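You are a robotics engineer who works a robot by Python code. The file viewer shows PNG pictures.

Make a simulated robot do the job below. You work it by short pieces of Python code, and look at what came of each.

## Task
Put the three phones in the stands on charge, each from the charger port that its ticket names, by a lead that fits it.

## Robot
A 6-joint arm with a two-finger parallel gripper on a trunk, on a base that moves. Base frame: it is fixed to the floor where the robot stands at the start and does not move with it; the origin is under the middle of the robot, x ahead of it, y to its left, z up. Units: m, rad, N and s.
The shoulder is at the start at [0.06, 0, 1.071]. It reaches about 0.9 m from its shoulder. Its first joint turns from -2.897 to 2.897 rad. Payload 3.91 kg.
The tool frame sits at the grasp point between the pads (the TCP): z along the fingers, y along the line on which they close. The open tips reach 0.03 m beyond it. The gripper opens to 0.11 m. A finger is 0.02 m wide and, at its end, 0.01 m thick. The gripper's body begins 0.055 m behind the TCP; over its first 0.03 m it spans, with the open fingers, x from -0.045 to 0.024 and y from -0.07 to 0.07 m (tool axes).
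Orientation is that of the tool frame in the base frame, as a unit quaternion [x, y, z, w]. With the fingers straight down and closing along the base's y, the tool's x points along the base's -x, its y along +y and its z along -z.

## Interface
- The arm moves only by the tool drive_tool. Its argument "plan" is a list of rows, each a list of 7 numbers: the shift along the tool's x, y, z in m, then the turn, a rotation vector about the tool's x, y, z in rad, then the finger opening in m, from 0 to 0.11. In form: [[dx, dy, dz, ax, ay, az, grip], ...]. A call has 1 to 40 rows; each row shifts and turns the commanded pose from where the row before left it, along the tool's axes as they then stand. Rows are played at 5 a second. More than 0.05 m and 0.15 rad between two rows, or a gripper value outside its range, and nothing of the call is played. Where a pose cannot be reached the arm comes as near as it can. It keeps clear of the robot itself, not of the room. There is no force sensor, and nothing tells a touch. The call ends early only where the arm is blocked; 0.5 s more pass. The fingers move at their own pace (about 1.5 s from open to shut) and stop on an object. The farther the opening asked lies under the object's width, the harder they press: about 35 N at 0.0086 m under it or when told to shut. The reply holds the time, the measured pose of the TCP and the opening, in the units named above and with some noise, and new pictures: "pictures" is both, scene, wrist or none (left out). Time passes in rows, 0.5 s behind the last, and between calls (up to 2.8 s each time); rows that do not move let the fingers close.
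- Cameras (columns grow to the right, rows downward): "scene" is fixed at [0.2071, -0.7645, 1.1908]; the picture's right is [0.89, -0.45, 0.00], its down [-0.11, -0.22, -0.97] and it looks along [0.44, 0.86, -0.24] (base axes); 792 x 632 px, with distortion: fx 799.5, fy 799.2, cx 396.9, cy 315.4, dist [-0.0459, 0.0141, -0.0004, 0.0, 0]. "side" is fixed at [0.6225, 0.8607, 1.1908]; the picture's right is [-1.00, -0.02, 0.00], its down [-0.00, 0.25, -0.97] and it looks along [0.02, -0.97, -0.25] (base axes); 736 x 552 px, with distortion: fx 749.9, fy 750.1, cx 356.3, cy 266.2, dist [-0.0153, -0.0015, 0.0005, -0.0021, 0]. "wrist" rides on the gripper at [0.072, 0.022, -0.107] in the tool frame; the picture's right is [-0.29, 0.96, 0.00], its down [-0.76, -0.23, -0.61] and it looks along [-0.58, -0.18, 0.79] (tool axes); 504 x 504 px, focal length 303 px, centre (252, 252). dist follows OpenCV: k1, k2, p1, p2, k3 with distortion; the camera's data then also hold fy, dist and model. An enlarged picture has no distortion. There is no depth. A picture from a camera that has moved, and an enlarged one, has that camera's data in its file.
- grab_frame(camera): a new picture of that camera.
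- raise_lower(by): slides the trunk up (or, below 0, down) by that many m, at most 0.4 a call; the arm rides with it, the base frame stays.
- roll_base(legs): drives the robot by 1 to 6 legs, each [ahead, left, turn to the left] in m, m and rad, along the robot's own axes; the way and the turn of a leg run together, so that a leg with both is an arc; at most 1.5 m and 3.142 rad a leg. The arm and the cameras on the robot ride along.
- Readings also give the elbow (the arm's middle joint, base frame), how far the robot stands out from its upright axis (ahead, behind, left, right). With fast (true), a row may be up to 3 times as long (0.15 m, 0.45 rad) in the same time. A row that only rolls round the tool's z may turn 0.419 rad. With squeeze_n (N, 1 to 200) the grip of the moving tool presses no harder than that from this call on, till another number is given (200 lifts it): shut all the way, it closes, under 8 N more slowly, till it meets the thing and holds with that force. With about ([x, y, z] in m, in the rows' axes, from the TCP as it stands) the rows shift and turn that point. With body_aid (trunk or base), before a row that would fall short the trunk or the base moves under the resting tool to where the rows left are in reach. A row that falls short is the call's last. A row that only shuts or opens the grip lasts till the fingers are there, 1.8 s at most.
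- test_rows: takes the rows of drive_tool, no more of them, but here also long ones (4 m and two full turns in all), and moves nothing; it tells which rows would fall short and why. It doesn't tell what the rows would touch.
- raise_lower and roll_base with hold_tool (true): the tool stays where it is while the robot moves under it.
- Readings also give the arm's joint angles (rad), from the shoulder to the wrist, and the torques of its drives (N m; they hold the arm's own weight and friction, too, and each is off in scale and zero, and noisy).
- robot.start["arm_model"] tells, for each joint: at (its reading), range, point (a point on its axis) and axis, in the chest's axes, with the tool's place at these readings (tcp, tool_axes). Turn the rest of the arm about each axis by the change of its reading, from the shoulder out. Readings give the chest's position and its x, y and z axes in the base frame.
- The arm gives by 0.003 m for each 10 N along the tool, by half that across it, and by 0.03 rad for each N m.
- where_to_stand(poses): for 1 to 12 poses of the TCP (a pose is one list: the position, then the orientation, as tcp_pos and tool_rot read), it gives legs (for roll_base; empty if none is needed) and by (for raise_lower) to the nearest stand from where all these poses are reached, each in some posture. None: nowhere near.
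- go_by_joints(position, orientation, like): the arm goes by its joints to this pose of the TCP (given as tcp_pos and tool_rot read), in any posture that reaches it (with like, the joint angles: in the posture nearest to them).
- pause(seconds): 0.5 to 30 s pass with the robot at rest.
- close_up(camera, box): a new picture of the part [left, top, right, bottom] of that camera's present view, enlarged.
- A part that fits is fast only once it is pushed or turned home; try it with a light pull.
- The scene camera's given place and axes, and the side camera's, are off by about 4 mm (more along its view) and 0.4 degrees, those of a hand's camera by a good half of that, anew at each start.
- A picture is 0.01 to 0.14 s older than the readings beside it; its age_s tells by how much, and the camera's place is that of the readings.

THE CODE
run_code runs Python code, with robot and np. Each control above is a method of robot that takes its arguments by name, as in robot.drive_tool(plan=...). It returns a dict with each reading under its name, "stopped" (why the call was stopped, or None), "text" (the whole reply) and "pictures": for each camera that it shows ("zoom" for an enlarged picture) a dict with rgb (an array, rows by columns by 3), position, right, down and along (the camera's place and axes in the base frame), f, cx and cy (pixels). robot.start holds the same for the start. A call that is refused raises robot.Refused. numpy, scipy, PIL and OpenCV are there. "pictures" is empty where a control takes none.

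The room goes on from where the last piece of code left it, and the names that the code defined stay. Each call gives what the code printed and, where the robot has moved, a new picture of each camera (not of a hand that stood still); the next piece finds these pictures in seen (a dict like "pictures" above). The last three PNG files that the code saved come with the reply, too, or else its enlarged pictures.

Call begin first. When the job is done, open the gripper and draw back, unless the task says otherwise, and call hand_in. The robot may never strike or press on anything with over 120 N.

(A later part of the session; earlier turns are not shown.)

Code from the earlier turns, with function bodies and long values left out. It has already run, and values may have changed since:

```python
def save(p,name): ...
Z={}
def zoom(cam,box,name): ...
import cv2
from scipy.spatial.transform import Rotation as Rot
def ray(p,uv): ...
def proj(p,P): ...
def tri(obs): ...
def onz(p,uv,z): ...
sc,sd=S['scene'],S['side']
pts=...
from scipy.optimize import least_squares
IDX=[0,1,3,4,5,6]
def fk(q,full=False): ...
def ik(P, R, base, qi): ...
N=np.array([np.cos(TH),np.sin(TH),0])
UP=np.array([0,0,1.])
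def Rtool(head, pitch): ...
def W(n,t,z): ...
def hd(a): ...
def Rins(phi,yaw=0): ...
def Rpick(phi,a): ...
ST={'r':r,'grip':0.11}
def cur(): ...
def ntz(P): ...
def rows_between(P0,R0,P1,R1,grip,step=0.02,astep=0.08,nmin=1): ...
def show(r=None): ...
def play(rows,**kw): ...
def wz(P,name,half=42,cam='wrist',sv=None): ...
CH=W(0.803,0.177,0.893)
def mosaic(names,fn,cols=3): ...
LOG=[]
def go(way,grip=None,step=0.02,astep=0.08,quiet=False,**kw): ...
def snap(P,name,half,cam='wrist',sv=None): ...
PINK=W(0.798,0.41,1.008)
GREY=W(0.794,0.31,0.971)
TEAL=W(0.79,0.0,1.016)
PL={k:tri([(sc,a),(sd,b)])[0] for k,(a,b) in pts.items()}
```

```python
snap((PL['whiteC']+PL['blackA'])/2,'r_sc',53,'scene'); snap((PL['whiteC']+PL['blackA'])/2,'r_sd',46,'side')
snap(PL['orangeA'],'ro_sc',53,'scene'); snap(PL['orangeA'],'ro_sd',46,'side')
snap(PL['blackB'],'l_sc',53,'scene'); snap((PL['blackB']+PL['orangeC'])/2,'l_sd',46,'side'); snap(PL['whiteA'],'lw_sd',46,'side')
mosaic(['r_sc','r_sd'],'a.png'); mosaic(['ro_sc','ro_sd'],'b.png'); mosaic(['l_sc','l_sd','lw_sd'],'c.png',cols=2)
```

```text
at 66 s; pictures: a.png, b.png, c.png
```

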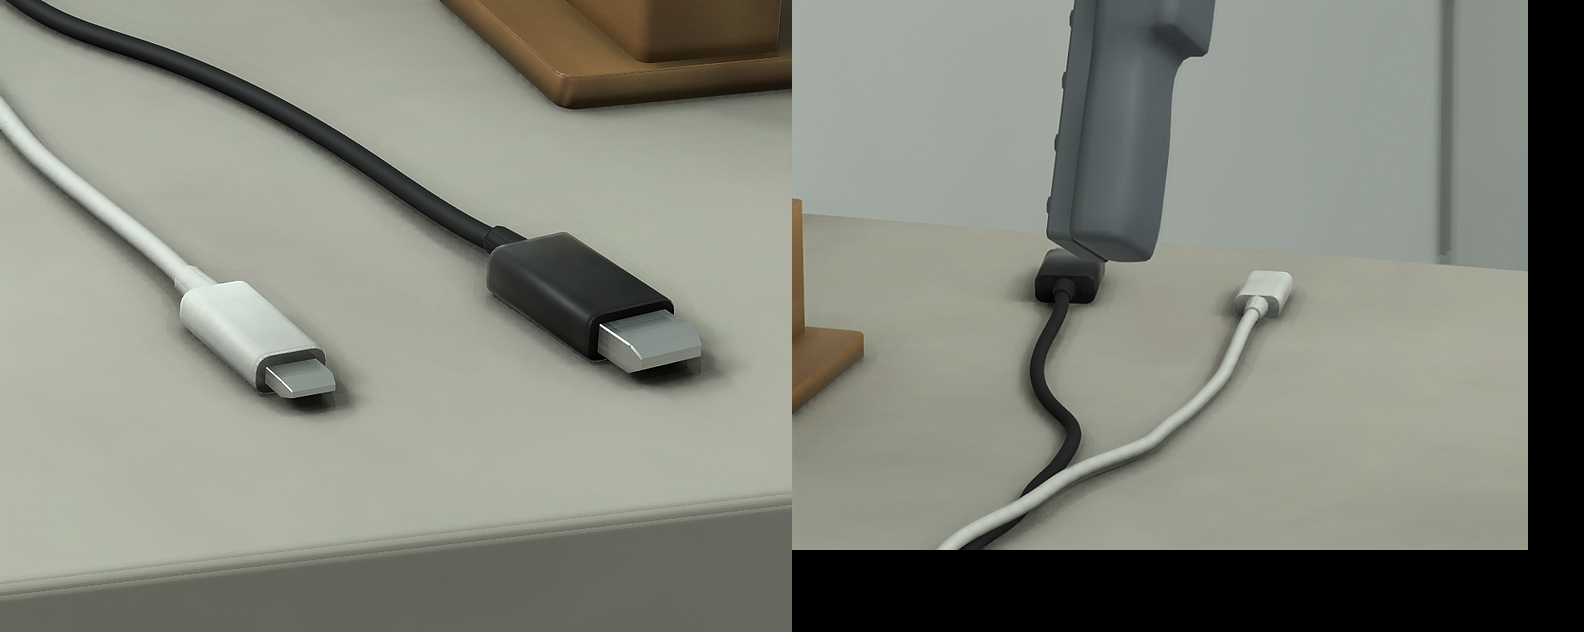

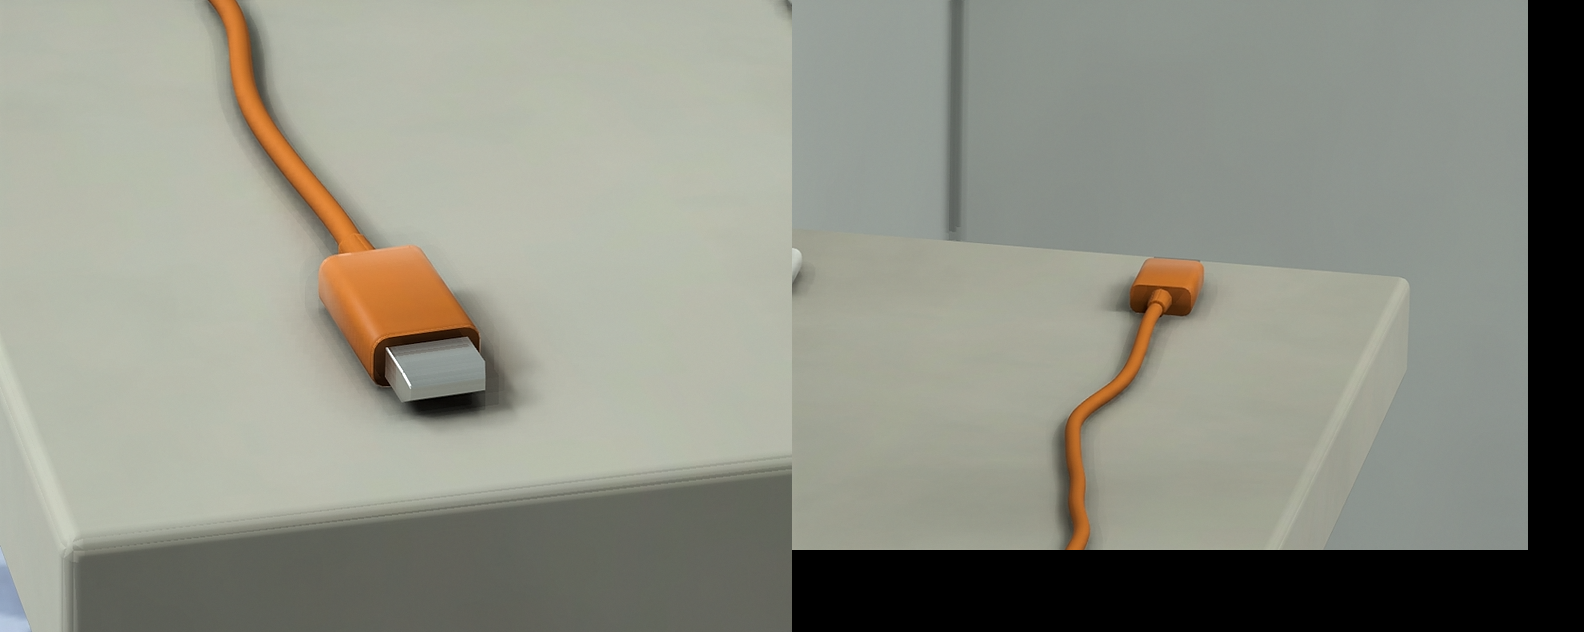

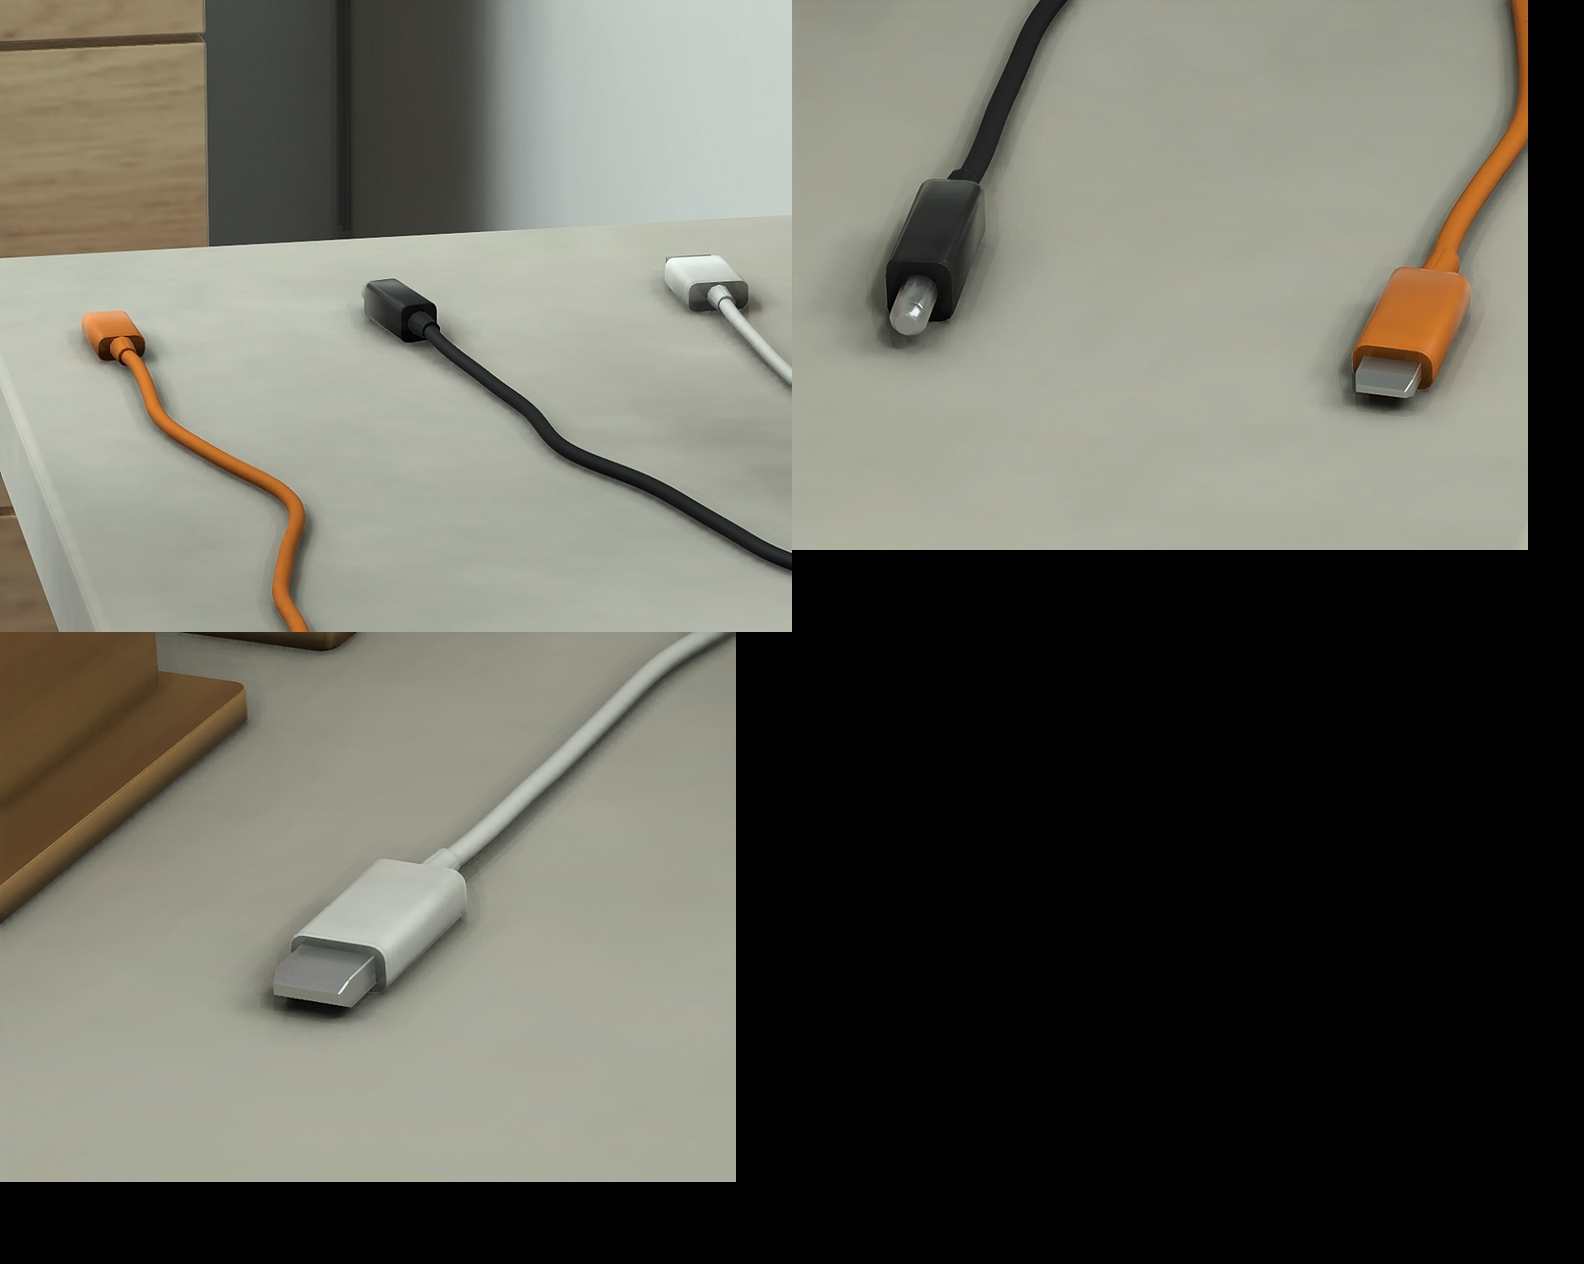

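```python
def blob(name,uv,rad=45):
    im=Z[name]['rgb'].astype(float).mean(2); u,v=map(int,uv)
    x0,y0=max(u-rad,0),max(v-rad,0); sub=im[y0:v+rad,x0:u+rad]
    d=np.median(im[v-1:v+2,u-1:u+2]); 
    bg=np.percentile(sub,70); m=(sub<(d+bg)/2).astype(np.uint8)
    n,lab=cv2.connectedComponents(m); L=lab[v-y0,u-x0]; ys,xs=np.nonzero(lab==L)
    c=np.array([xs.mean()+x0,ys.mean()+y0])
    return c if np.linalg.norm(c-uv)<3 else np.array(uv,float)
O=[]
def add(f,name,uv,s=1.0,ref=False):
    O.append((f,name,blob(name,uv) if ref else np.array(uv,float),s))
for name,l in {'ch1':[(426,178),(301,211),(181,242),(68,272)],'ch2':[(395,256),(299,242),(198,225),(88,209)],'ch3':[(378,121),(280,201),(196,269),(124,327)],
 'ch4':[(416,191),(301,222),(192,252),(88,281)],'ch5':[(408,192),(295,224),(188,255),(85,283)],'ch_sc':[(273,225),(335,271),(403,319),(472,370)],'ch_sd':[(265,376),(346,321),(423,271),(493,223)]}.items():
    for f,uv in zip('ABCD',l): add(f,name,uv,0.5,True)
for f,name,uv in [('grey','ch_sd',(23,131)),('pink','pg_sc',(309,186)),('grey','pg_sc',(450,410)),('pink','pg_sd',(115,301)),('grey','pg_sd',(507,340)),('teal','te_sc',(361,286)),('teal','te_sd',(360,299)),
 ('grey','grey1',(277,230)),('pink','pink1',(305,209)),('grey','grey2',(280,229)),('pink','pink2',(313,224)),('teal','teal1',(287,217)),('teal','teal2',(266,220))]: add(f,name,uv,0.8)
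for f,l in {'wCb':[('wC1',279,298),('wC2',283,289),('r_sc',185,276),('r_sd',461,313)],'wCt':[('wC1',214,132),('wC2',209,133),('r_sc',308,392)],
 'bAb':[('bA1',290,299),('r_sc',496,238),('r_sd',270,294)],'bAt':[('bA1',190,130),('r_sc',669,363)],'oAb':[('oA2',277,316),('ro_sc',352,244),('ro_sd',365,307)],
 'oAt':[('oA2',226,108),('oA1',241,100),('ro_sc',446,392)],'oCb':[('oC1',305,385),('l_sc',126,356),('l_sd',654,257)],'oCt':[('oC1',249,222),('l_sd',592,393)],
 'bBb':[('bB1',302,394),('bB2',314,372),('l_sc',431,331),('l_sd',172,182)],'bBt':[('bB1',224,204),('bB2',225,199),('l_sd',115,321)],
 'wAb':[('wA1',285,400),('l_sc',724,302),('lw_sd',448,228)],'wAt':[('wA1',247,194),('lw_sd',313,365)]}.items():
    for name,u,v in l: add(f,name,(u,v),2.5)
feats=sorted({o[0] for o in O}); wv=sorted({tuple(np.round(Z[o[1]]['position'],4)) for o in O if Z[o[1]]['cam']=='wrist'})
def camR(p): 
    M=np.stack([p['right'],p['down'],p['along']],1); U,_,V=np.linalg.svd(M); return U@V
def corr(p,c):
    R=camR(p); R2=R@Rot.from_rotvec(c[3:6]).as_matrix()
    q=dict(p); q['position']=np.array(p['position'])+R@c[:3]; q['right'],q['down'],q['along']=R2.T; return q
def pj(p,X):
    d=X-p['position']; z=d@p['along']; return np.array([p['cx']+p['f']*(d@p['right'])/z,p['cy']+p['f']*(d@p['down'])/z])
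X0=np.array([tri([(Z[o[1]],o[2]) for o in O if o[0]==f])[0] for f in feats])
def unpack(x):
    return {'wrist':x[0:6],'scene':x[6:12],'side':x[12:18]},x[18:18+6*len(wv)].reshape(-1,6),x[18+6*len(wv):].reshape(-1,3)
def res(x):
    C,V,X=unpack(x); out=[]
    for f,name,uv,s in O:
        p=Z[name]; c=C[p['cam']].copy()
        if p['cam']=='wrist': c=c+V[wv.index(tuple(np.round(p['position'],4)))]
        out+=list((pj(corr(p,c),X[feats.index(f)])-uv)/s)
    out+=list(C['wrist']/np.array([.0025]*3+[.004]*3))
    for k in('scene','side'): out+=list(C[k]/np.array([.004,.004,.008]+[.007]*3))
    out+=list((V/np.array([.0008]*3+[.002]*3)).ravel())
    return np.array(out)
s=least_squares(res,np.r_[np.zeros(18+6*len(wv)),X0.ravel()],x_scale=0.001)
CAL,V,X=unpack(s.x); F=dict(zip(feats,X))
print(s.cost,len(s.fun)-len(s.x))
for k in CAL: print(k,CAL[k]*1000)
print(np.round(V*1000,1))
for f in feats: print(f,ntz(F[f]))
rr=s.fun[:2*len(O)].reshape(-1,2)
for o,e in zip(O,rr):
    if np.abs(e).max()>1.5: print(o[0],o[1],e*o[3])
```

```text
14.65254076625549 95
wrist [ 0.6294 -0.0018  0.4073  0.1228  0.052  -1.299 ]
scene [-2.406   0.8342  2.3557 -5.9228  3.4403  3.2773]
side [-1.0549  0.1354  5.9555  1.7487  2.0499 -2.538 ]
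[[ 0.1  0.3 -0.3 -0.4  0.2 -0. ]
 [ 0.  -0.5  0.6  0.4  0.  -0.5]
 [-1.   0.5  0.2 -0.7 -1.2 -0.4]
 [ 0.9  0.4  0.1 -0.6  1.2  0. ]
 [-0.8 -0.   0.2 -0.1 -0.8 -0.7]
 [ 0.5 -0.6 -0.2  0.8  0.6  0.2]
 [ 0.2  0.  -0.5  0.2  0.5 -0.2]
 [ 0.5 -0.4 -0.2  0.7  0.6  0.3]
 [ 0.3  0.8 -0.  -1.2  0.3 -0.1]
 [ 0.1 -0.2  0.2  0.7 -0.4  2. ]
 [ 0.2  0.6 -0.2 -0.9  0.2  0.1]
 [-0.1 -0.5 -0.1  0.6 -0.1 -0.5]
 [-0.6 -0.6 -0.2  0.8 -0.8 -0.2]
 [-0.2  0.2  0.3 -0.4 -0.3 -0.3]]
A [0.7984 0.2273 0.891 ]
B [0.7977 0.1933 0.891 ]
C [0.7969 0.1594 0.891 ]
D [0.7961 0.1255 0.8911]
bAb [ 0.7211 -0.0882  0.8558]
bAt [ 0.7284 -0.1279  0.8542]
bBb [0.6312 0.4095 0.8558]
bBt [0.6244 0.4496 0.8559]
grey [0.7947 0.3164 0.9668]
oAb [ 0.5691 -0.0964  0.8563]
oAt [ 0.5698 -0.1371  0.8553]
oCb [0.5555 0.4104 0.8549]
oCt [0.5545 0.4465 0.8538]
pink [0.7974 0.4212 1.0027]
teal [0.7878 0.0068 1.0131]
wAb [0.7094 0.4194 0.8551]
wAt [0.7103 0.4595 0.8536]
wCb [ 0.6697 -0.0879  0.8552]
wCt [ 0.6729 -0.124   0.8545]
at 66 s; pictures: none, as the robot has not moved
```

```python
def CC(name):
    p=Z[name] if isinstance(name,str) else name; c=CAL[p['cam']].copy()
    k=tuple(np.round(p['position'],4))
    if p['cam']=='wrist' and k in wv: c=c+V[wv.index(k)]
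    return corr(p,c)
def quad(name,l,z):
    Q=np.array([ntz(onz(CC(name),uv,z)) for uv in l]); 
    w=(Q[1]-Q[0]+Q[2]-Q[3])/2; L=(Q[0]-Q[3]+Q[1]-Q[2])/2
    print(name,'centre',Q.mean(0),'w',round(np.linalg.norm(w)*1e3,1),'L',round(np.linalg.norm(L)*1e3,1),'dirL',round(np.degrees(np.arctan2(L[1],L[0])),1),'dirw',round(np.degrees(np.arctan2(w[1],w[0])),1))
quad('oA2',[(196,168),(276,145),(308,270),(231,291)],.8565)
quad('wA1',[(213,251),(297,232),(317,355),(238,374)],.8565)
quad('bA1',[(182,185),(248,152),(305,254),(244,285)],.8565)
quad('wC1',[(197,175),(251,153),(291,255),(240,275)],.856)
quad('oC1',[(233,261),(288,243),(320,345),(269,360)],.856)
quad('bB1',[(219,256),(264,237),(311,355),(268,372)],.858)
print('tips')
quad('oA2',[(195,117),(257,101),(268,147),(204,165)],.8565)
quad('wC1',[(194,139),(232,126),(242,157),(205,170)],.856)
quad('oC1',[(230,227),(267,217),(277,247),(239,258)],.856)
print('ports')
quad('ch1',[(399,176),(451,163),(454,181),(401,194)],.891)
quad('pink2',[(285,219),(341,215),(342,230),(284,234)],1.0027)
quad('teal1',[(259,216),(312,204),(316,218),(262,231)],1.0131)
# phone top front edges
for name,a,b,z in [('pink2',(120,216),(495,190),1.001),('pink1',(120,238),(490,137),1.001),('teal1',(96,249),(478,142),1.012),('teal2',(106,294),(428,97),1.012),('grey1',(150,229),(389,156),.966)]:
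    A,B=[ntz(onz(CC(name),uv,z)) for uv in (a,b)]; d=B-A; print(name,A,B,np.linalg.norm(d),np.degrees(np.arctan2(-d[0],d[1])))
# table plane & wall
print(ntz(tri([(CC('ro_sc'),(72,543)),(CC('ro_sd'),(612,279))])[0]))
E=np.array([l[2] for l in LOG]);print(E.mean(0),E.std(0), np.array([l[3] for l in LOG]).mean(0))
```

```text
oA2 centre [ 0.5697 -0.1159  0.8565] w 15.0 L 24.4 dirL -87.9 dirw -178.9
wA1 centre [0.7096 0.4389 0.8565] w 15.7 L 24.1 dirL 88.5 dirw -1.6
bA1 centre [ 0.7237 -0.1074  0.8565] w 16.0 L 24.2 dirL -80.3 dirw -169.3
wC1 centre [ 0.6718 -0.1067  0.856 ] w 11.6 L 22.1 dirL -84.6 dirw -173.6
oC1 centre [0.5557 0.4292 0.856 ] w 12.1 L 22.1 dirL 90.6 dirw 2.2
bB1 centre [0.6278 0.4287 0.858 ] w 9.1 L 24.9 dirL 99.1 dirw 7.5
tips
oA2 centre [ 0.57   -0.1326  0.8565] w 11.8 L 8.7 dirL -91.0 dirw 179.7
wC1 centre [ 0.673 -0.121  0.856] w 7.9 L 6.3 dirL -88.3 dirw -177.0
oC1 centre [0.5551 0.4435 0.856 ] w 8.3 L 6.4 dirL 89.1 dirw 0.0
ports
ch1 centre [0.7985 0.2273 0.891 ] w 13.8 L 5.7 dirL 178.2 dirw 87.7
pink2 centre [0.7976 0.4212 1.0027] w 10.2 L 4.1 dirL -177.2 dirw 88.1
teal1 centre [0.7878 0.0069 1.0131] w 9.8 L 3.9 dirL 176.3 dirw 84.9
pink2 [0.7928 0.3881 1.001 ] [0.7948 0.454  1.001 ] 0.06595497520037993 -1.6876118364601183
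pink1 [0.7926 0.388  1.001 ] [0.7949 0.4538 1.001 ] 0.06583770524908164 -2.0335186918550634
teal1 [ 0.7827 -0.0275  1.012 ] [0.7847 0.0417 1.012 ] 0.0692228468139786 -1.6936053353971507
teal2 [ 0.7827 -0.0274  1.012 ] [0.7852 0.0415 1.012 ] 0.0688969825761502 -2.0943759378646014
grey1 [0.787 0.296 0.966] [0.788  0.3375 0.966 ] 0.041519789406942134 -1.339640188598012
[ 0.5132 -0.1553  0.851 ]
[-0.7632 -0.3476  0.04  ] [0.5172 0.7771 0.6859] [ 0.7425 -2.5166  0.8613]
at 66 s; pictures: none, as the robot has not moved
```

```python
import pickle
# re-centre my dead-reckoned pose on the mean of the readings
P,R=ST['cmd']; ST['cmd']=(P+W(-0.00076,-0.00035,0.0),Rot.from_rotvec(W(0.0007,-0.0025,0.0009)).as_matrix()@R); LOG.clear()
ZT=0.851; PHI=np.radians(35)
def grasp_pose(n,t,a,s0,h0=0.0,phi=None):
    R=Rpick(PHI if phi is None else phi,a); c=W(n,t,ZT+h0)+s0*hd(a)
    return c+0.010*R[:,0]-0.030*R[:,2],R
G=grasp_pose(0.7099,0.4509,np.radians(88.5),-0.0195)
print(ntz(G[0]))
go([(G[0]+UP*0.08-N*0.02,G[1]),(G[0]+UP*0.02,G[1])],grip=0.03)
def look(P,tag,hw=42,fn='a.png',hs=53,hd_=46):
    a=snap(P,tag+'_w',hw); b=snap(P,tag+'_sc',hs,'scene'); c=snap(P,tag+'_sd',hd_,'side')
    return a,b,c
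def draw(name,segs,col=(255,0,255),pose=None):
    p=CC(name); im=np.ascontiguousarray(Z[name]['rgb']).copy()
    for a,b in segs:
        A,B=pj(p,a),pj(p,b); cv2.line(im,tuple(int(round(v*16)) for v in A),tuple(int(round(v*16)) for v in B),col,1,cv2.LINE_AA,4)
    return im
def fingersegs(P,R,gap):
    out=[]
    for sgn in(-1,1):
        c=[P+R@np.array([x,sgn*gap/2,z]) for x,z in[(-.01,0),(-.01,.03),(.01,.03),(.01,0)]]
        out+=[(c[i],c[i+1]) for i in range(3)]
    return out
look(W(0.71,0.44,0.865),'g',hw=60)
fs=fingersegs(*ST['cmd'],0.03)
mosaic([draw(k,fs) for k in('g_sc','g_sd','g_w')],'a.png',cols=2)
```

```text
[0.7092 0.4224 0.8813]
cmd [0.7092 0.4224 0.9013] err [-1.3  0.   0.9] [-0.  1.  7.] gap 0.0297 q [-0.2   0.64  0.97  0.6   1.41  1.73] tau [  0.13 -14.04  -9.62   0.69  -0.14   0.02] cz 0.8021
at 68 s; pictures: scene, wrist, side, a.png
```

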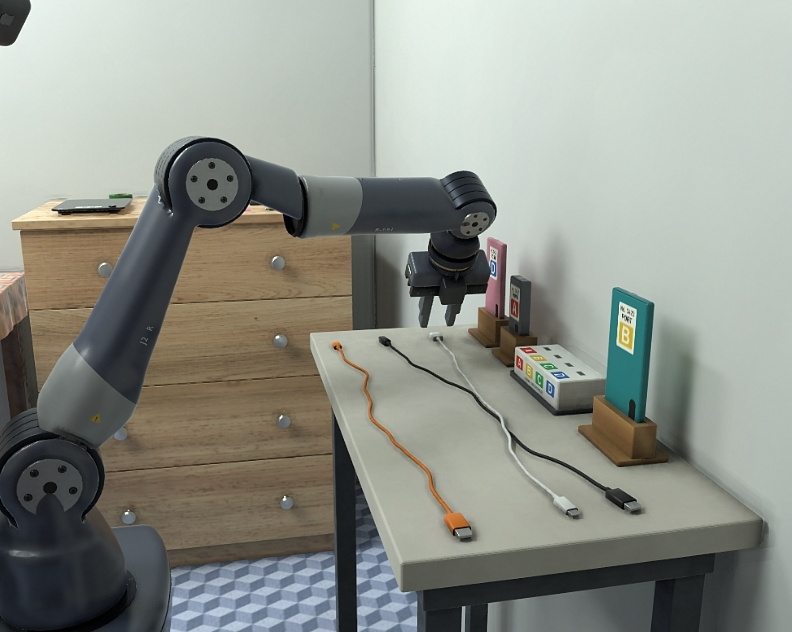

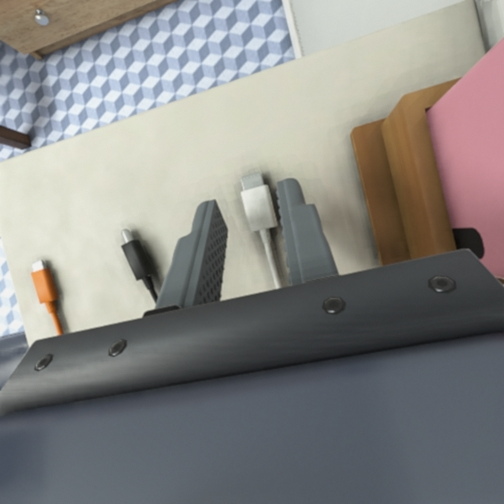

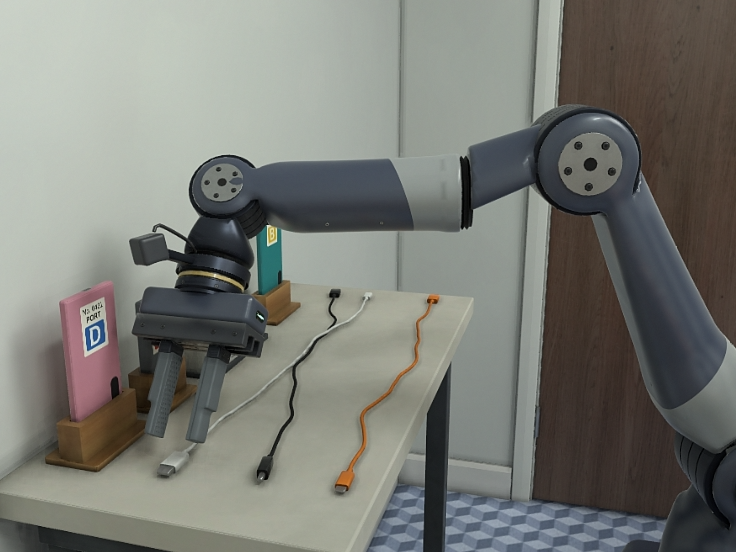

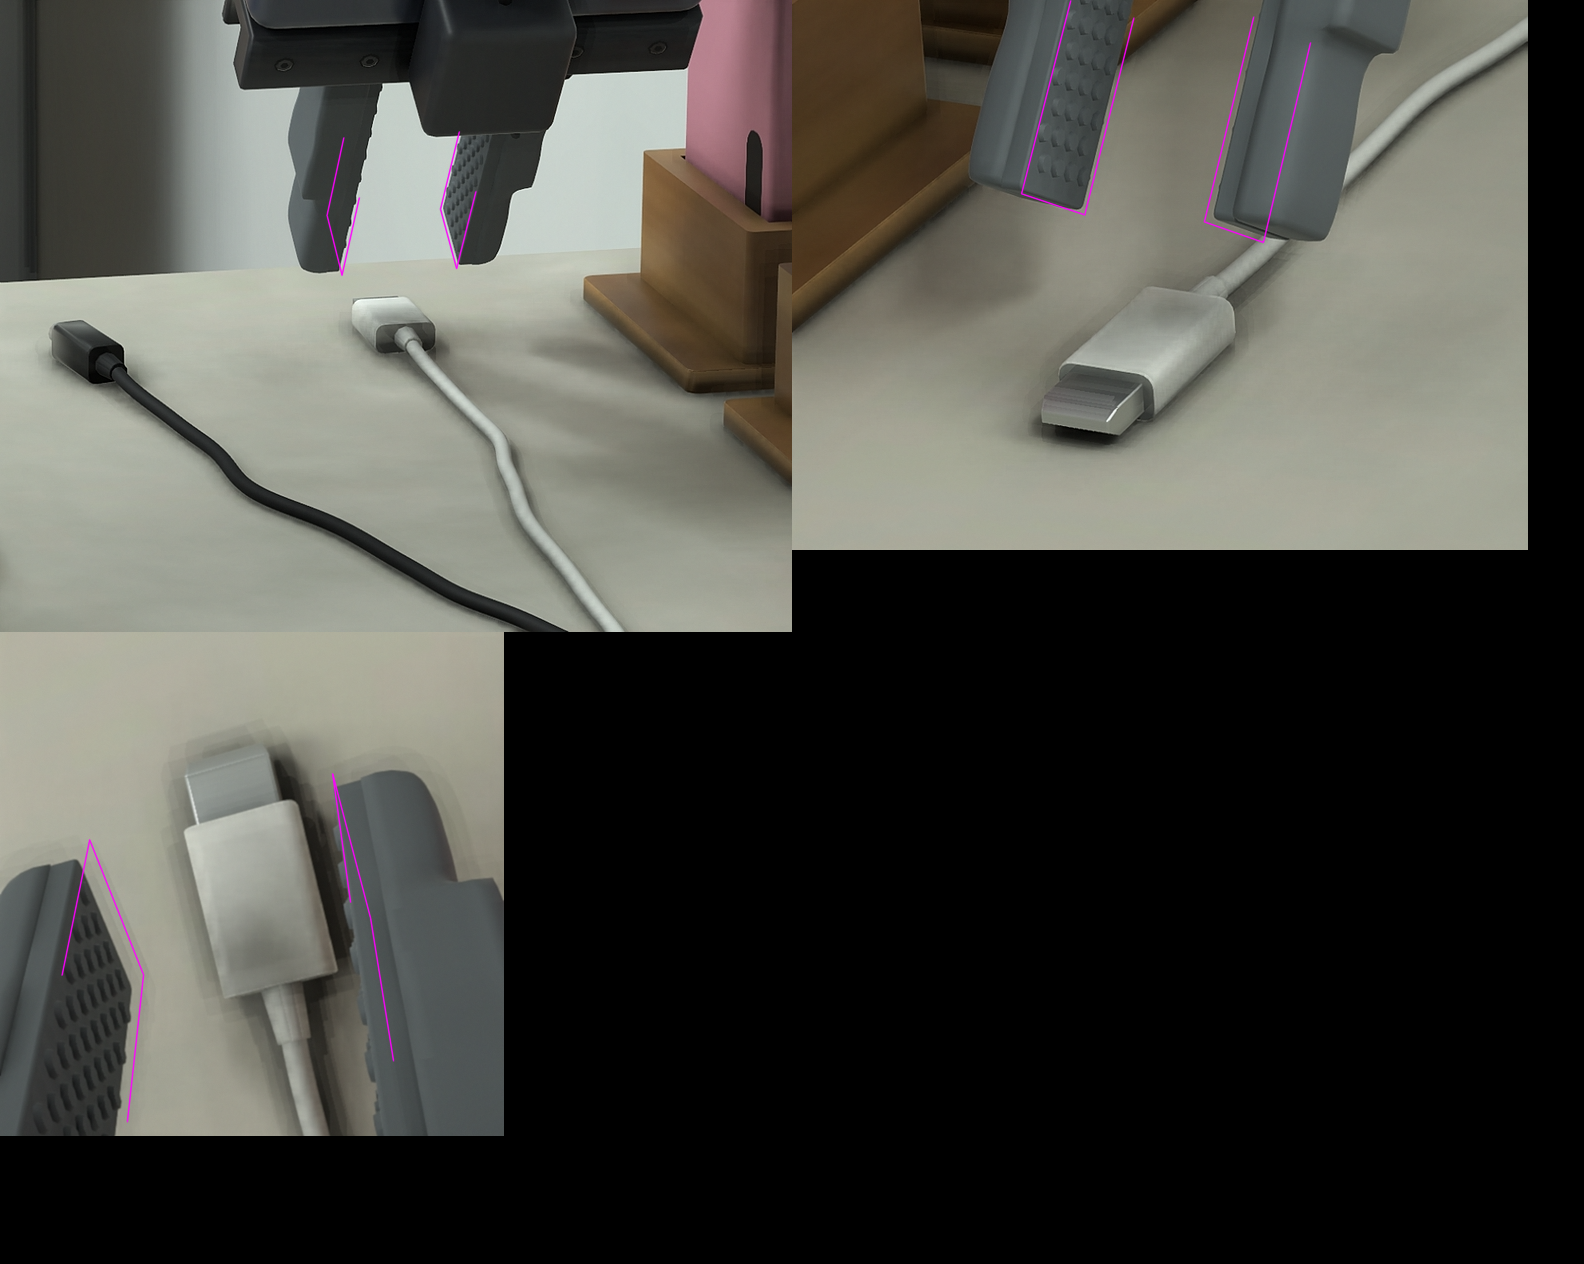

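```python
pp=[];RR=[]
for k,z in Z.items():
    if z.get('cam')=='wrist':
        Rt=Rot.from_quat(z['rot']).as_matrix(); pp.append(Rt.T@(z['position']-z['tcp'])); RR.append(Rt.T@camR(z))
CP=np.median(pp,0); CR=Rot.from_matrix(np.array(RR)).mean().as_matrix(); print(CP,np.std(pp,0),CR.T)
def CC(name):
    p=Z[name] if isinstance(name,str) else name; c=CAL[p['cam']].copy()
    if p['cam']=='wrist':
        k=tuple(np.round(p['position'],4))
        if k in wv: c=c+V[wv.index(k)]
        else:
            P,R=p['cmd']; p=dict(p); p['position']=P+R@CP; p['right'],p['down'],p['along']=(R@CR).T
    return corr(p,c)
def crop(im,name,P,half=(260,250)):
    u,v=pj(CC(name),P); H,Wd=im.shape[:2]; hw,hh=half
    x0=int(np.clip(u-hw,0,max(Wd-2*hw,0))); y0=int(np.clip(v-hh,0,max(H-2*hh,0))); return im[y0:y0+2*hh,x0:x0+2*hw]
def view(P,tag,segs=(),hw=50,fn='a.png'):
    look(P,tag,hw=hw)
    mosaic([crop(draw(tag+k,segs),tag+k,P) for k in('_sc','_sd')]+[draw(tag+'_w',segs)],fn,cols=3)
G=grasp_pose(0.7099,0.4509,np.radians(88.5),-0.0195,0.0003)
go([G],step=0.008)
view(W(0.71,0.44,0.86),'g',fingersegs(*ST['cmd'],0.03))
```

```text
[ 0.0723  0.0219 -0.1071] [0.0008 0.0007 0.0008] [[-0.2904  0.9569 -0.0004]
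 [-0.7597 -0.2308 -0.6079]
 [-0.5818 -0.1762  0.794 ]]
cmd [0.7092 0.4224 0.8816] err [ 0.1  0.6 -1.5] [-3.  3.  7.] gap 0.0297 q [-0.2   0.65  1.02  0.61  1.37  1.7 ] tau [  0.61 -14.33  -9.51   0.81  -0.14  -0.05] cz 0.8021
at 70 s; pictures: scene, wrist, side, a.png
```

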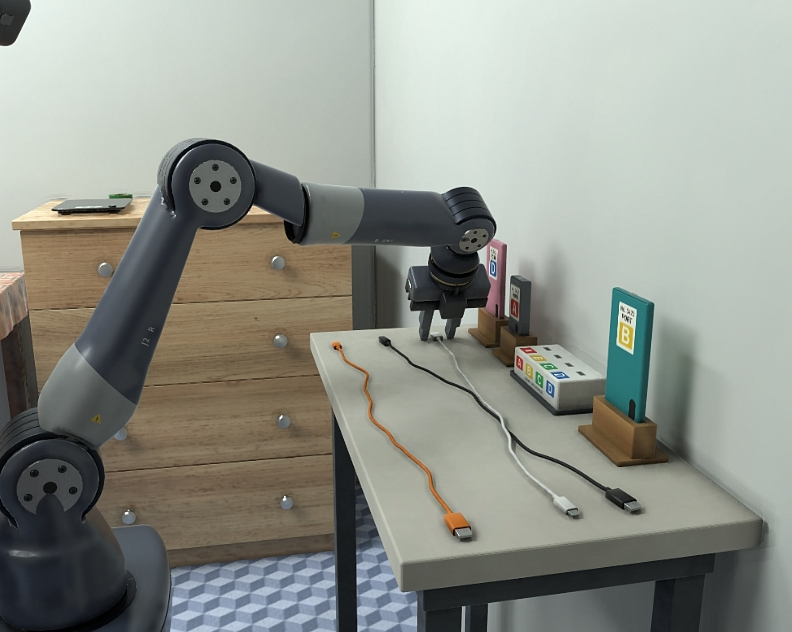

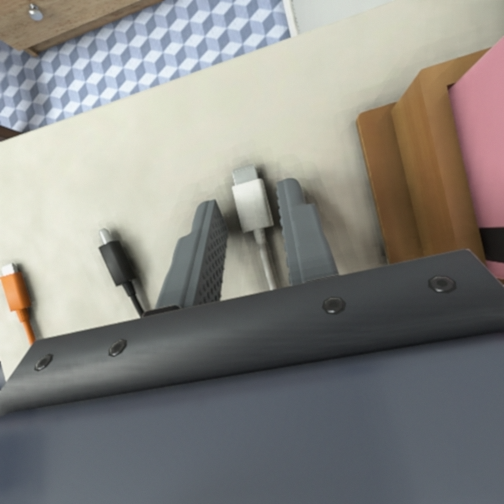

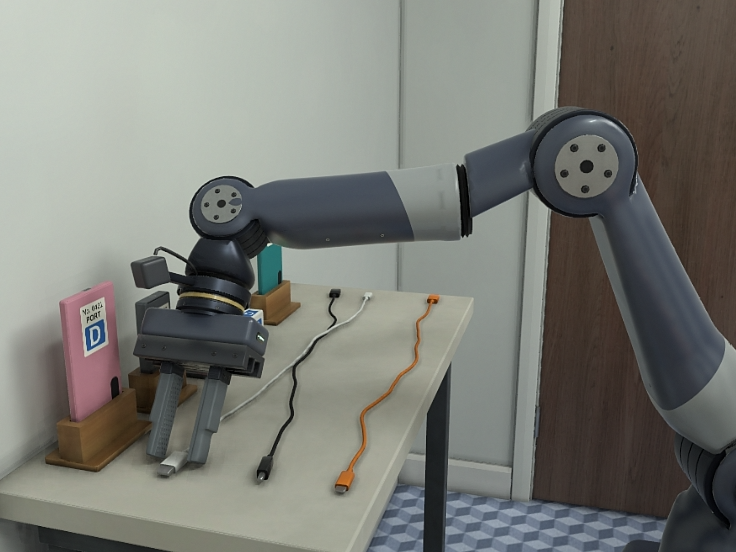

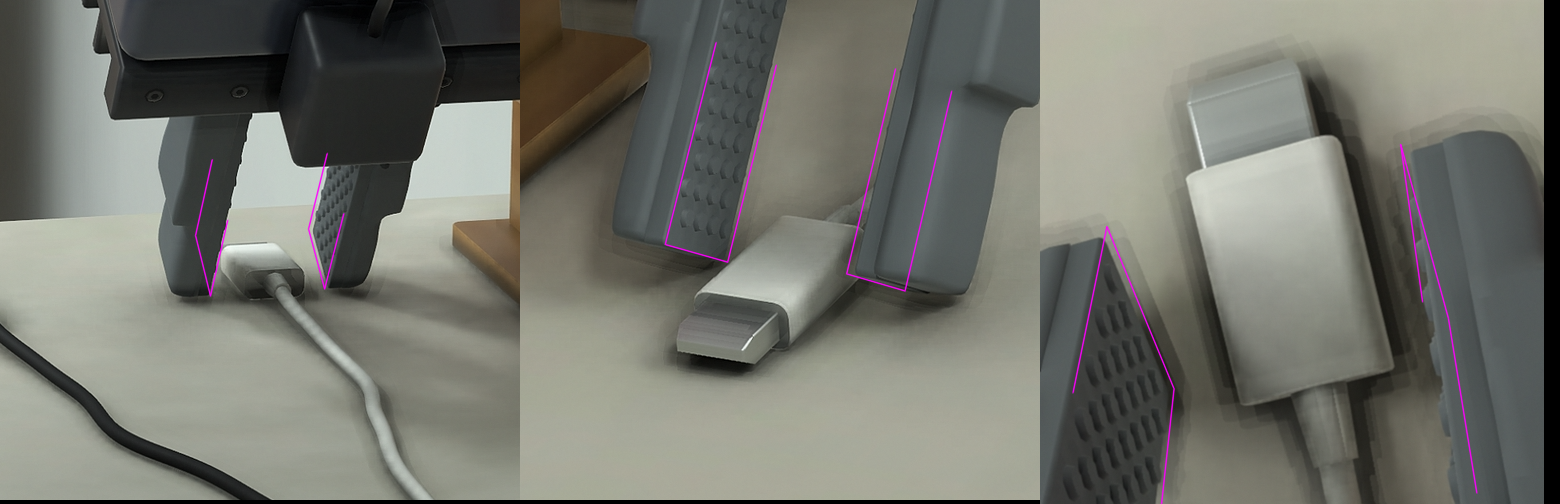

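```python
DIM={'A':dict(w=.016,h=.008,L=.024,tw=.012,th=.0045,tl=.009,cw=.010,ch=.0022,cl=.0025),
     'C':dict(w=.012,h=.007,L=.022,tw=.0083,th=.0028,tl=.0068,cw=.0065,ch=.0012,cl=.002),
     'B':dict(w=.009,h=.009,L=.025,tw=.0045,th=.0045,tl=.009,cw=.002,ch=.002,cl=.002)}
# plug frame: origin at the body's front face, axis 0 = plug direction, axis 1 = width (tool y), axis 2 = thickness
def plugsegs(kind,O_,Rp):
    D=DIM[kind]; out=[]
    def ring(s,w,h): return [O_+Rp@np.array([s,a*w/2,b*h/2]) for a,b in[(-1,-1),(1,-1),(1,1),(-1,1)]]
    def box(r1,r2,caps=(1,1)):
        for i in range(4):
            out.append((r1[i],r2[i]))
            if caps[0]: out.append((r1[i],r1[(i+1)%4]))
            if caps[1]: out.append((r2[i],r2[(i+1)%4]))
    box(ring(-D['L'],D['w'],D['h']),ring(0,D['w'],D['h']))
    box(ring(0,D['tw'],D['th']),ring(D['tl']-D['cl'],D['tw'],D['th']),(0,0))
    box(ring(D['tl']-D['cl'],D['tw'],D['th']),ring(D['tl'],D['cw'],D['ch']),(0,1))
    return out
HOLD={}
def sethold(kind,s0,h0,phi=None):
    phi=PHI if phi is None else phi
    P,R=grasp_pose(0,0,0,s0,h0,phi); d=hd(0); y=R[:,1]
    Rp=np.stack([d,y,np.cross(d,y)],1); O_=W(0,0,ZT+DIM[kind]['h']/2)
    HOLD.update(kind=kind,o=R.T@(O_-P),R=R.T@Rp)
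def plugpose(cmd=None):
    P,R=cmd or ST['cmd']; return P+R@HOLD['o'],R@HOLD['R']
def heldsegs(): return plugsegs(HOLD['kind'],*plugpose())
def grip(g,n=1,**kw):
    ST['grip']=g; r=robot.drive_tool(plan=[[0,0,0,0,0,0,g]]*n,**kw); ST['r']=r; print('gap',r['finger_gap'],r['stopped'])
grip(0.0,2)
sethold('A',-0.0195,0.0003)
P,R=ST['cmd']; go([(P+UP*0.03,R)],step=0.01)
view(plugpose()[0],'h',heldsegs())
```

```text
gap 0.0146 None
cmd [0.7092 0.4224 0.9116] err [ 0.  -0.7 -0.3] [-2.  3.  6.] gap 0.0146 q [-0.2   0.64  0.94  0.6   1.44  1.75] tau [ -0.24 -13.62 -10.18   0.79  -0.17   0.01] cz 0.8021
at 72 s; pictures: scene, wrist, side, a.png
```

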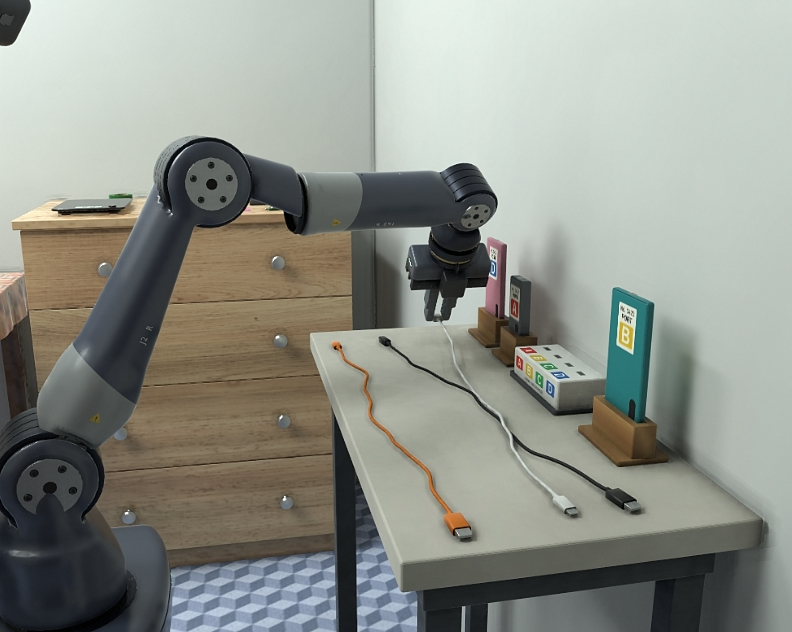

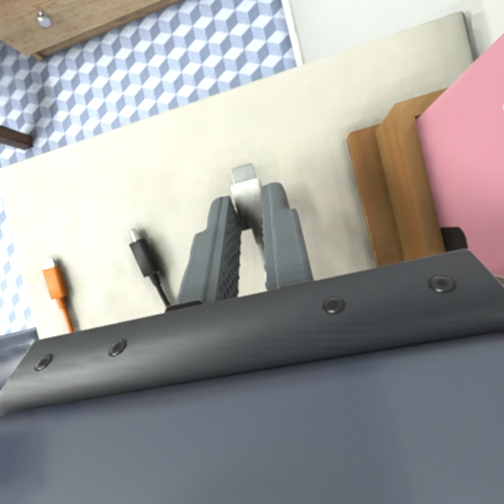

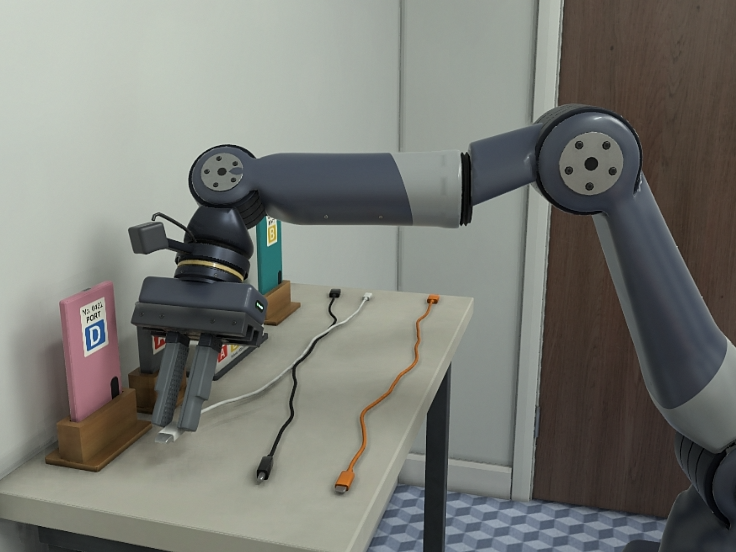

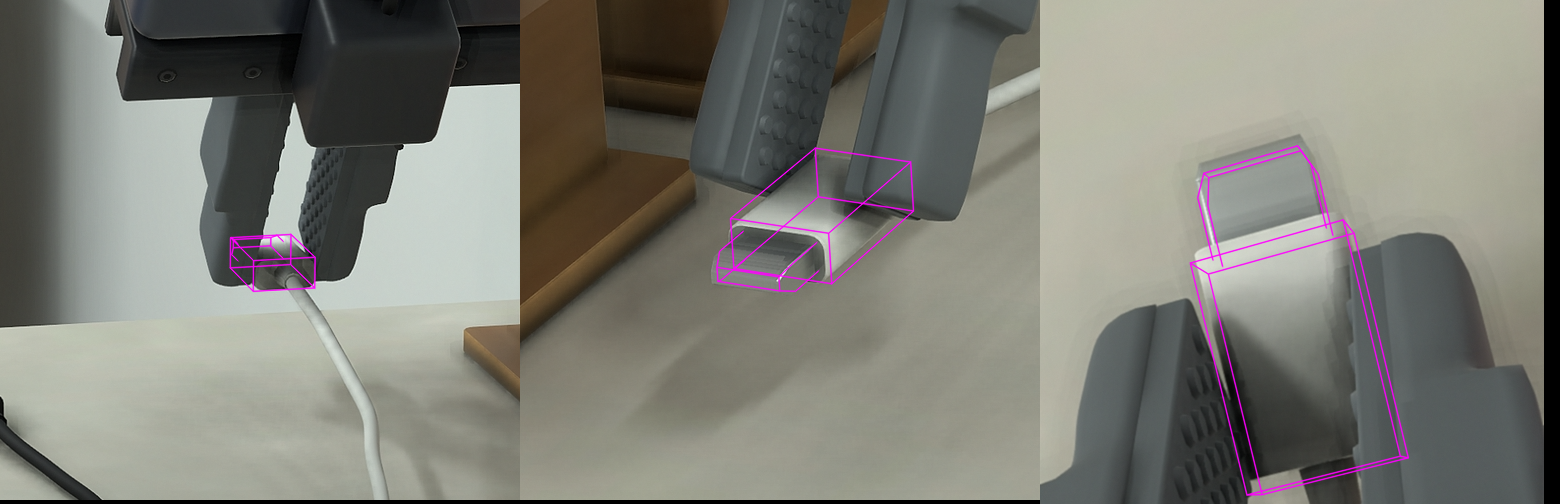

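```python
def Rplug(beta,a):
    # plug pitched down by beta from horizontal heading a
    d=hd(a)*np.cos(beta)-UP*np.sin(beta); y=hd(a-np.pi/2); return np.stack([d,y,np.cross(d,y)],1)
def tool_for(O_,Rp):
    R=Rp@HOLD['R'].T; return O_-R@HOLD['o'],R
def goplug(way,step=0.015,astep=0.06,**kw):
    O0,R0=plugpose(); W_=[]
    for O1,R1 in way:
        R1=R0 if R1 is None else R1
        rv=Rot.from_matrix(R0.T@R1).as_rotvec()
        n=int(max(1,np.ceil(np.linalg.norm(O1-O0)/step),np.ceil(np.linalg.norm(rv)/astep)))
        for i in range(1,n+1): W_.append(tool_for(O0+(O1-O0)*i/n,R0@Rot.from_rotvec(rv*i/n).as_matrix()))
        O0,R0=O1,R1
    if len(W_)>6: checkway(W_)
    return go(W_,step=0.045,astep=0.14,**kw)
def checkway(W_):
    r=ST['r']; b=(*r['chest position'][:2],r['robot x, y, heading'][2],r['chest position'][2]); q=np.array(r['joint angles']); Q=[];em=0
    for P,R in W_:
        q,e=ik(P,R,b,q); Q.append(q[IDX]); em=max(em,e)
    Q=np.array(Q); print('  q min',np.round(Q.min(0),2),'max',np.round(Q.max(0),2),'err',round(em,4))
    if em>0.002 or Q[:,4].min()<0.2: raise RuntimeError('bad way')
D2R=np.pi/180
print(Rplug(0,88.5*D2R).T@plugpose()[1])
goplug([(W(0.68,0.41,0.95),Rplug(20*D2R,90*D2R)),(W(0.66,0.33,0.98),Rplug(60*D2R,110*D2R))])
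```

```text
[[ 1.  0. -0.]
 [ 0.  1. -0.]
 [-0.  0.  1.]]
  q min [-0.46  0.54  0.62 -0.46  1.48  1.54] max [-0.21  0.62  0.91  0.54  1.92  1.91] err 0.0
cmd [0.657  0.3383 1.018 ] err [-0.2 -0.5 -1.9] [ 5. -3. -0.] gap 0.0146 q [-0.46  0.54  0.73 -0.46  1.89  1.54] tau [ -0.21 -12.2   -9.74  -0.63  -0.08  -0.02] cz 0.8021
at 76 s; pictures: scene, wrist, side
```

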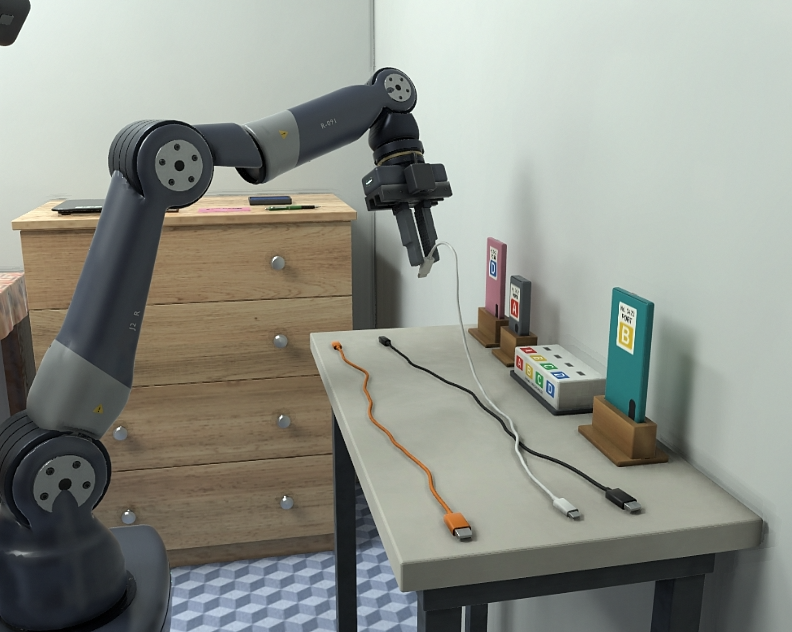

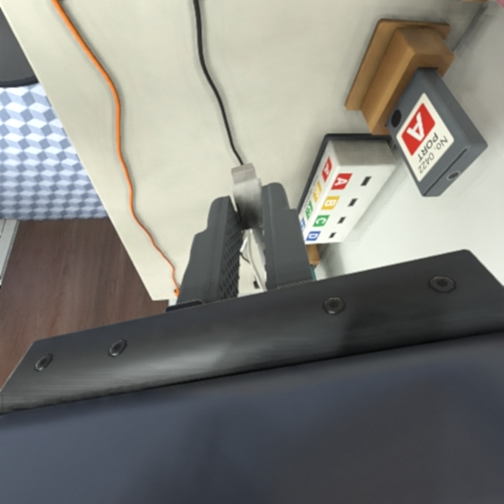

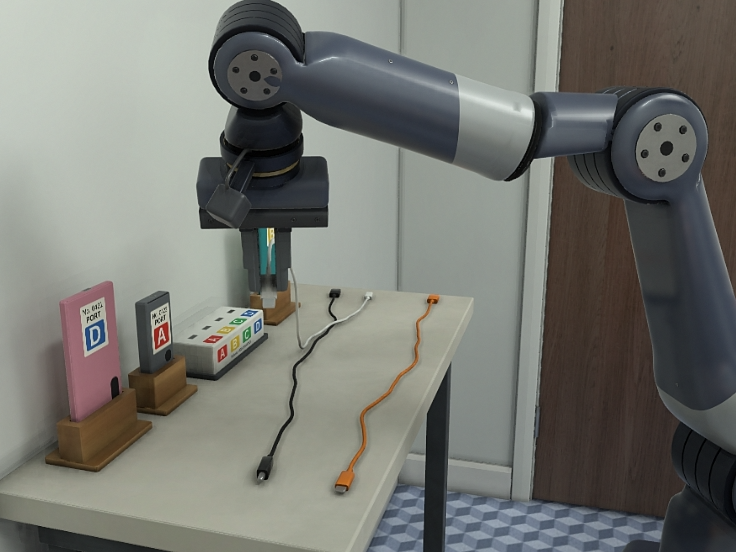

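```python
YCH=-0.023
RCH=Rplug(np.pi/2,np.pi+YCH)
goplug([(W(0.69,0.27,0.97),Rplug(85*D2R,150*D2R)),(W(0.74,0.22,0.95),RCH),(F['B']+UP*0.03,RCH)])
def portsegs(Pc,yaw,w,h):
    c=[Pc+hd(yaw)*a*h/2+hd(yaw+np.pi/2)*b*w/2 for a,b in[(-1,-1),(1,-1),(1,1),(-1,1)]]
    return [(c[i],c[(i+1)%4]) for i in range(4)]
view(F['B']+UP*0.02,'h',heldsegs()+portsegs(F['B'],YCH,.0138,.0057),hw=55)
```

```text
q min [-0.48  0.15  0.77 -0.78  0.43  0.04] max [ 0.01  0.52  1.53 -0.03  1.85  1.51] err 0.0
cmd [0.7711 0.194  0.9495] err [-0.3  0.2 -0.5] [-1. -1. -4.] gap 0.0146 q [ 0.    0.33  1.42 -0.05  0.43  0.06] tau [  0.57 -10.64 -10.57  -0.1   -0.98   0.03] cz 0.8021
at 82 s; pictures: scene, wrist, side, a.png
```

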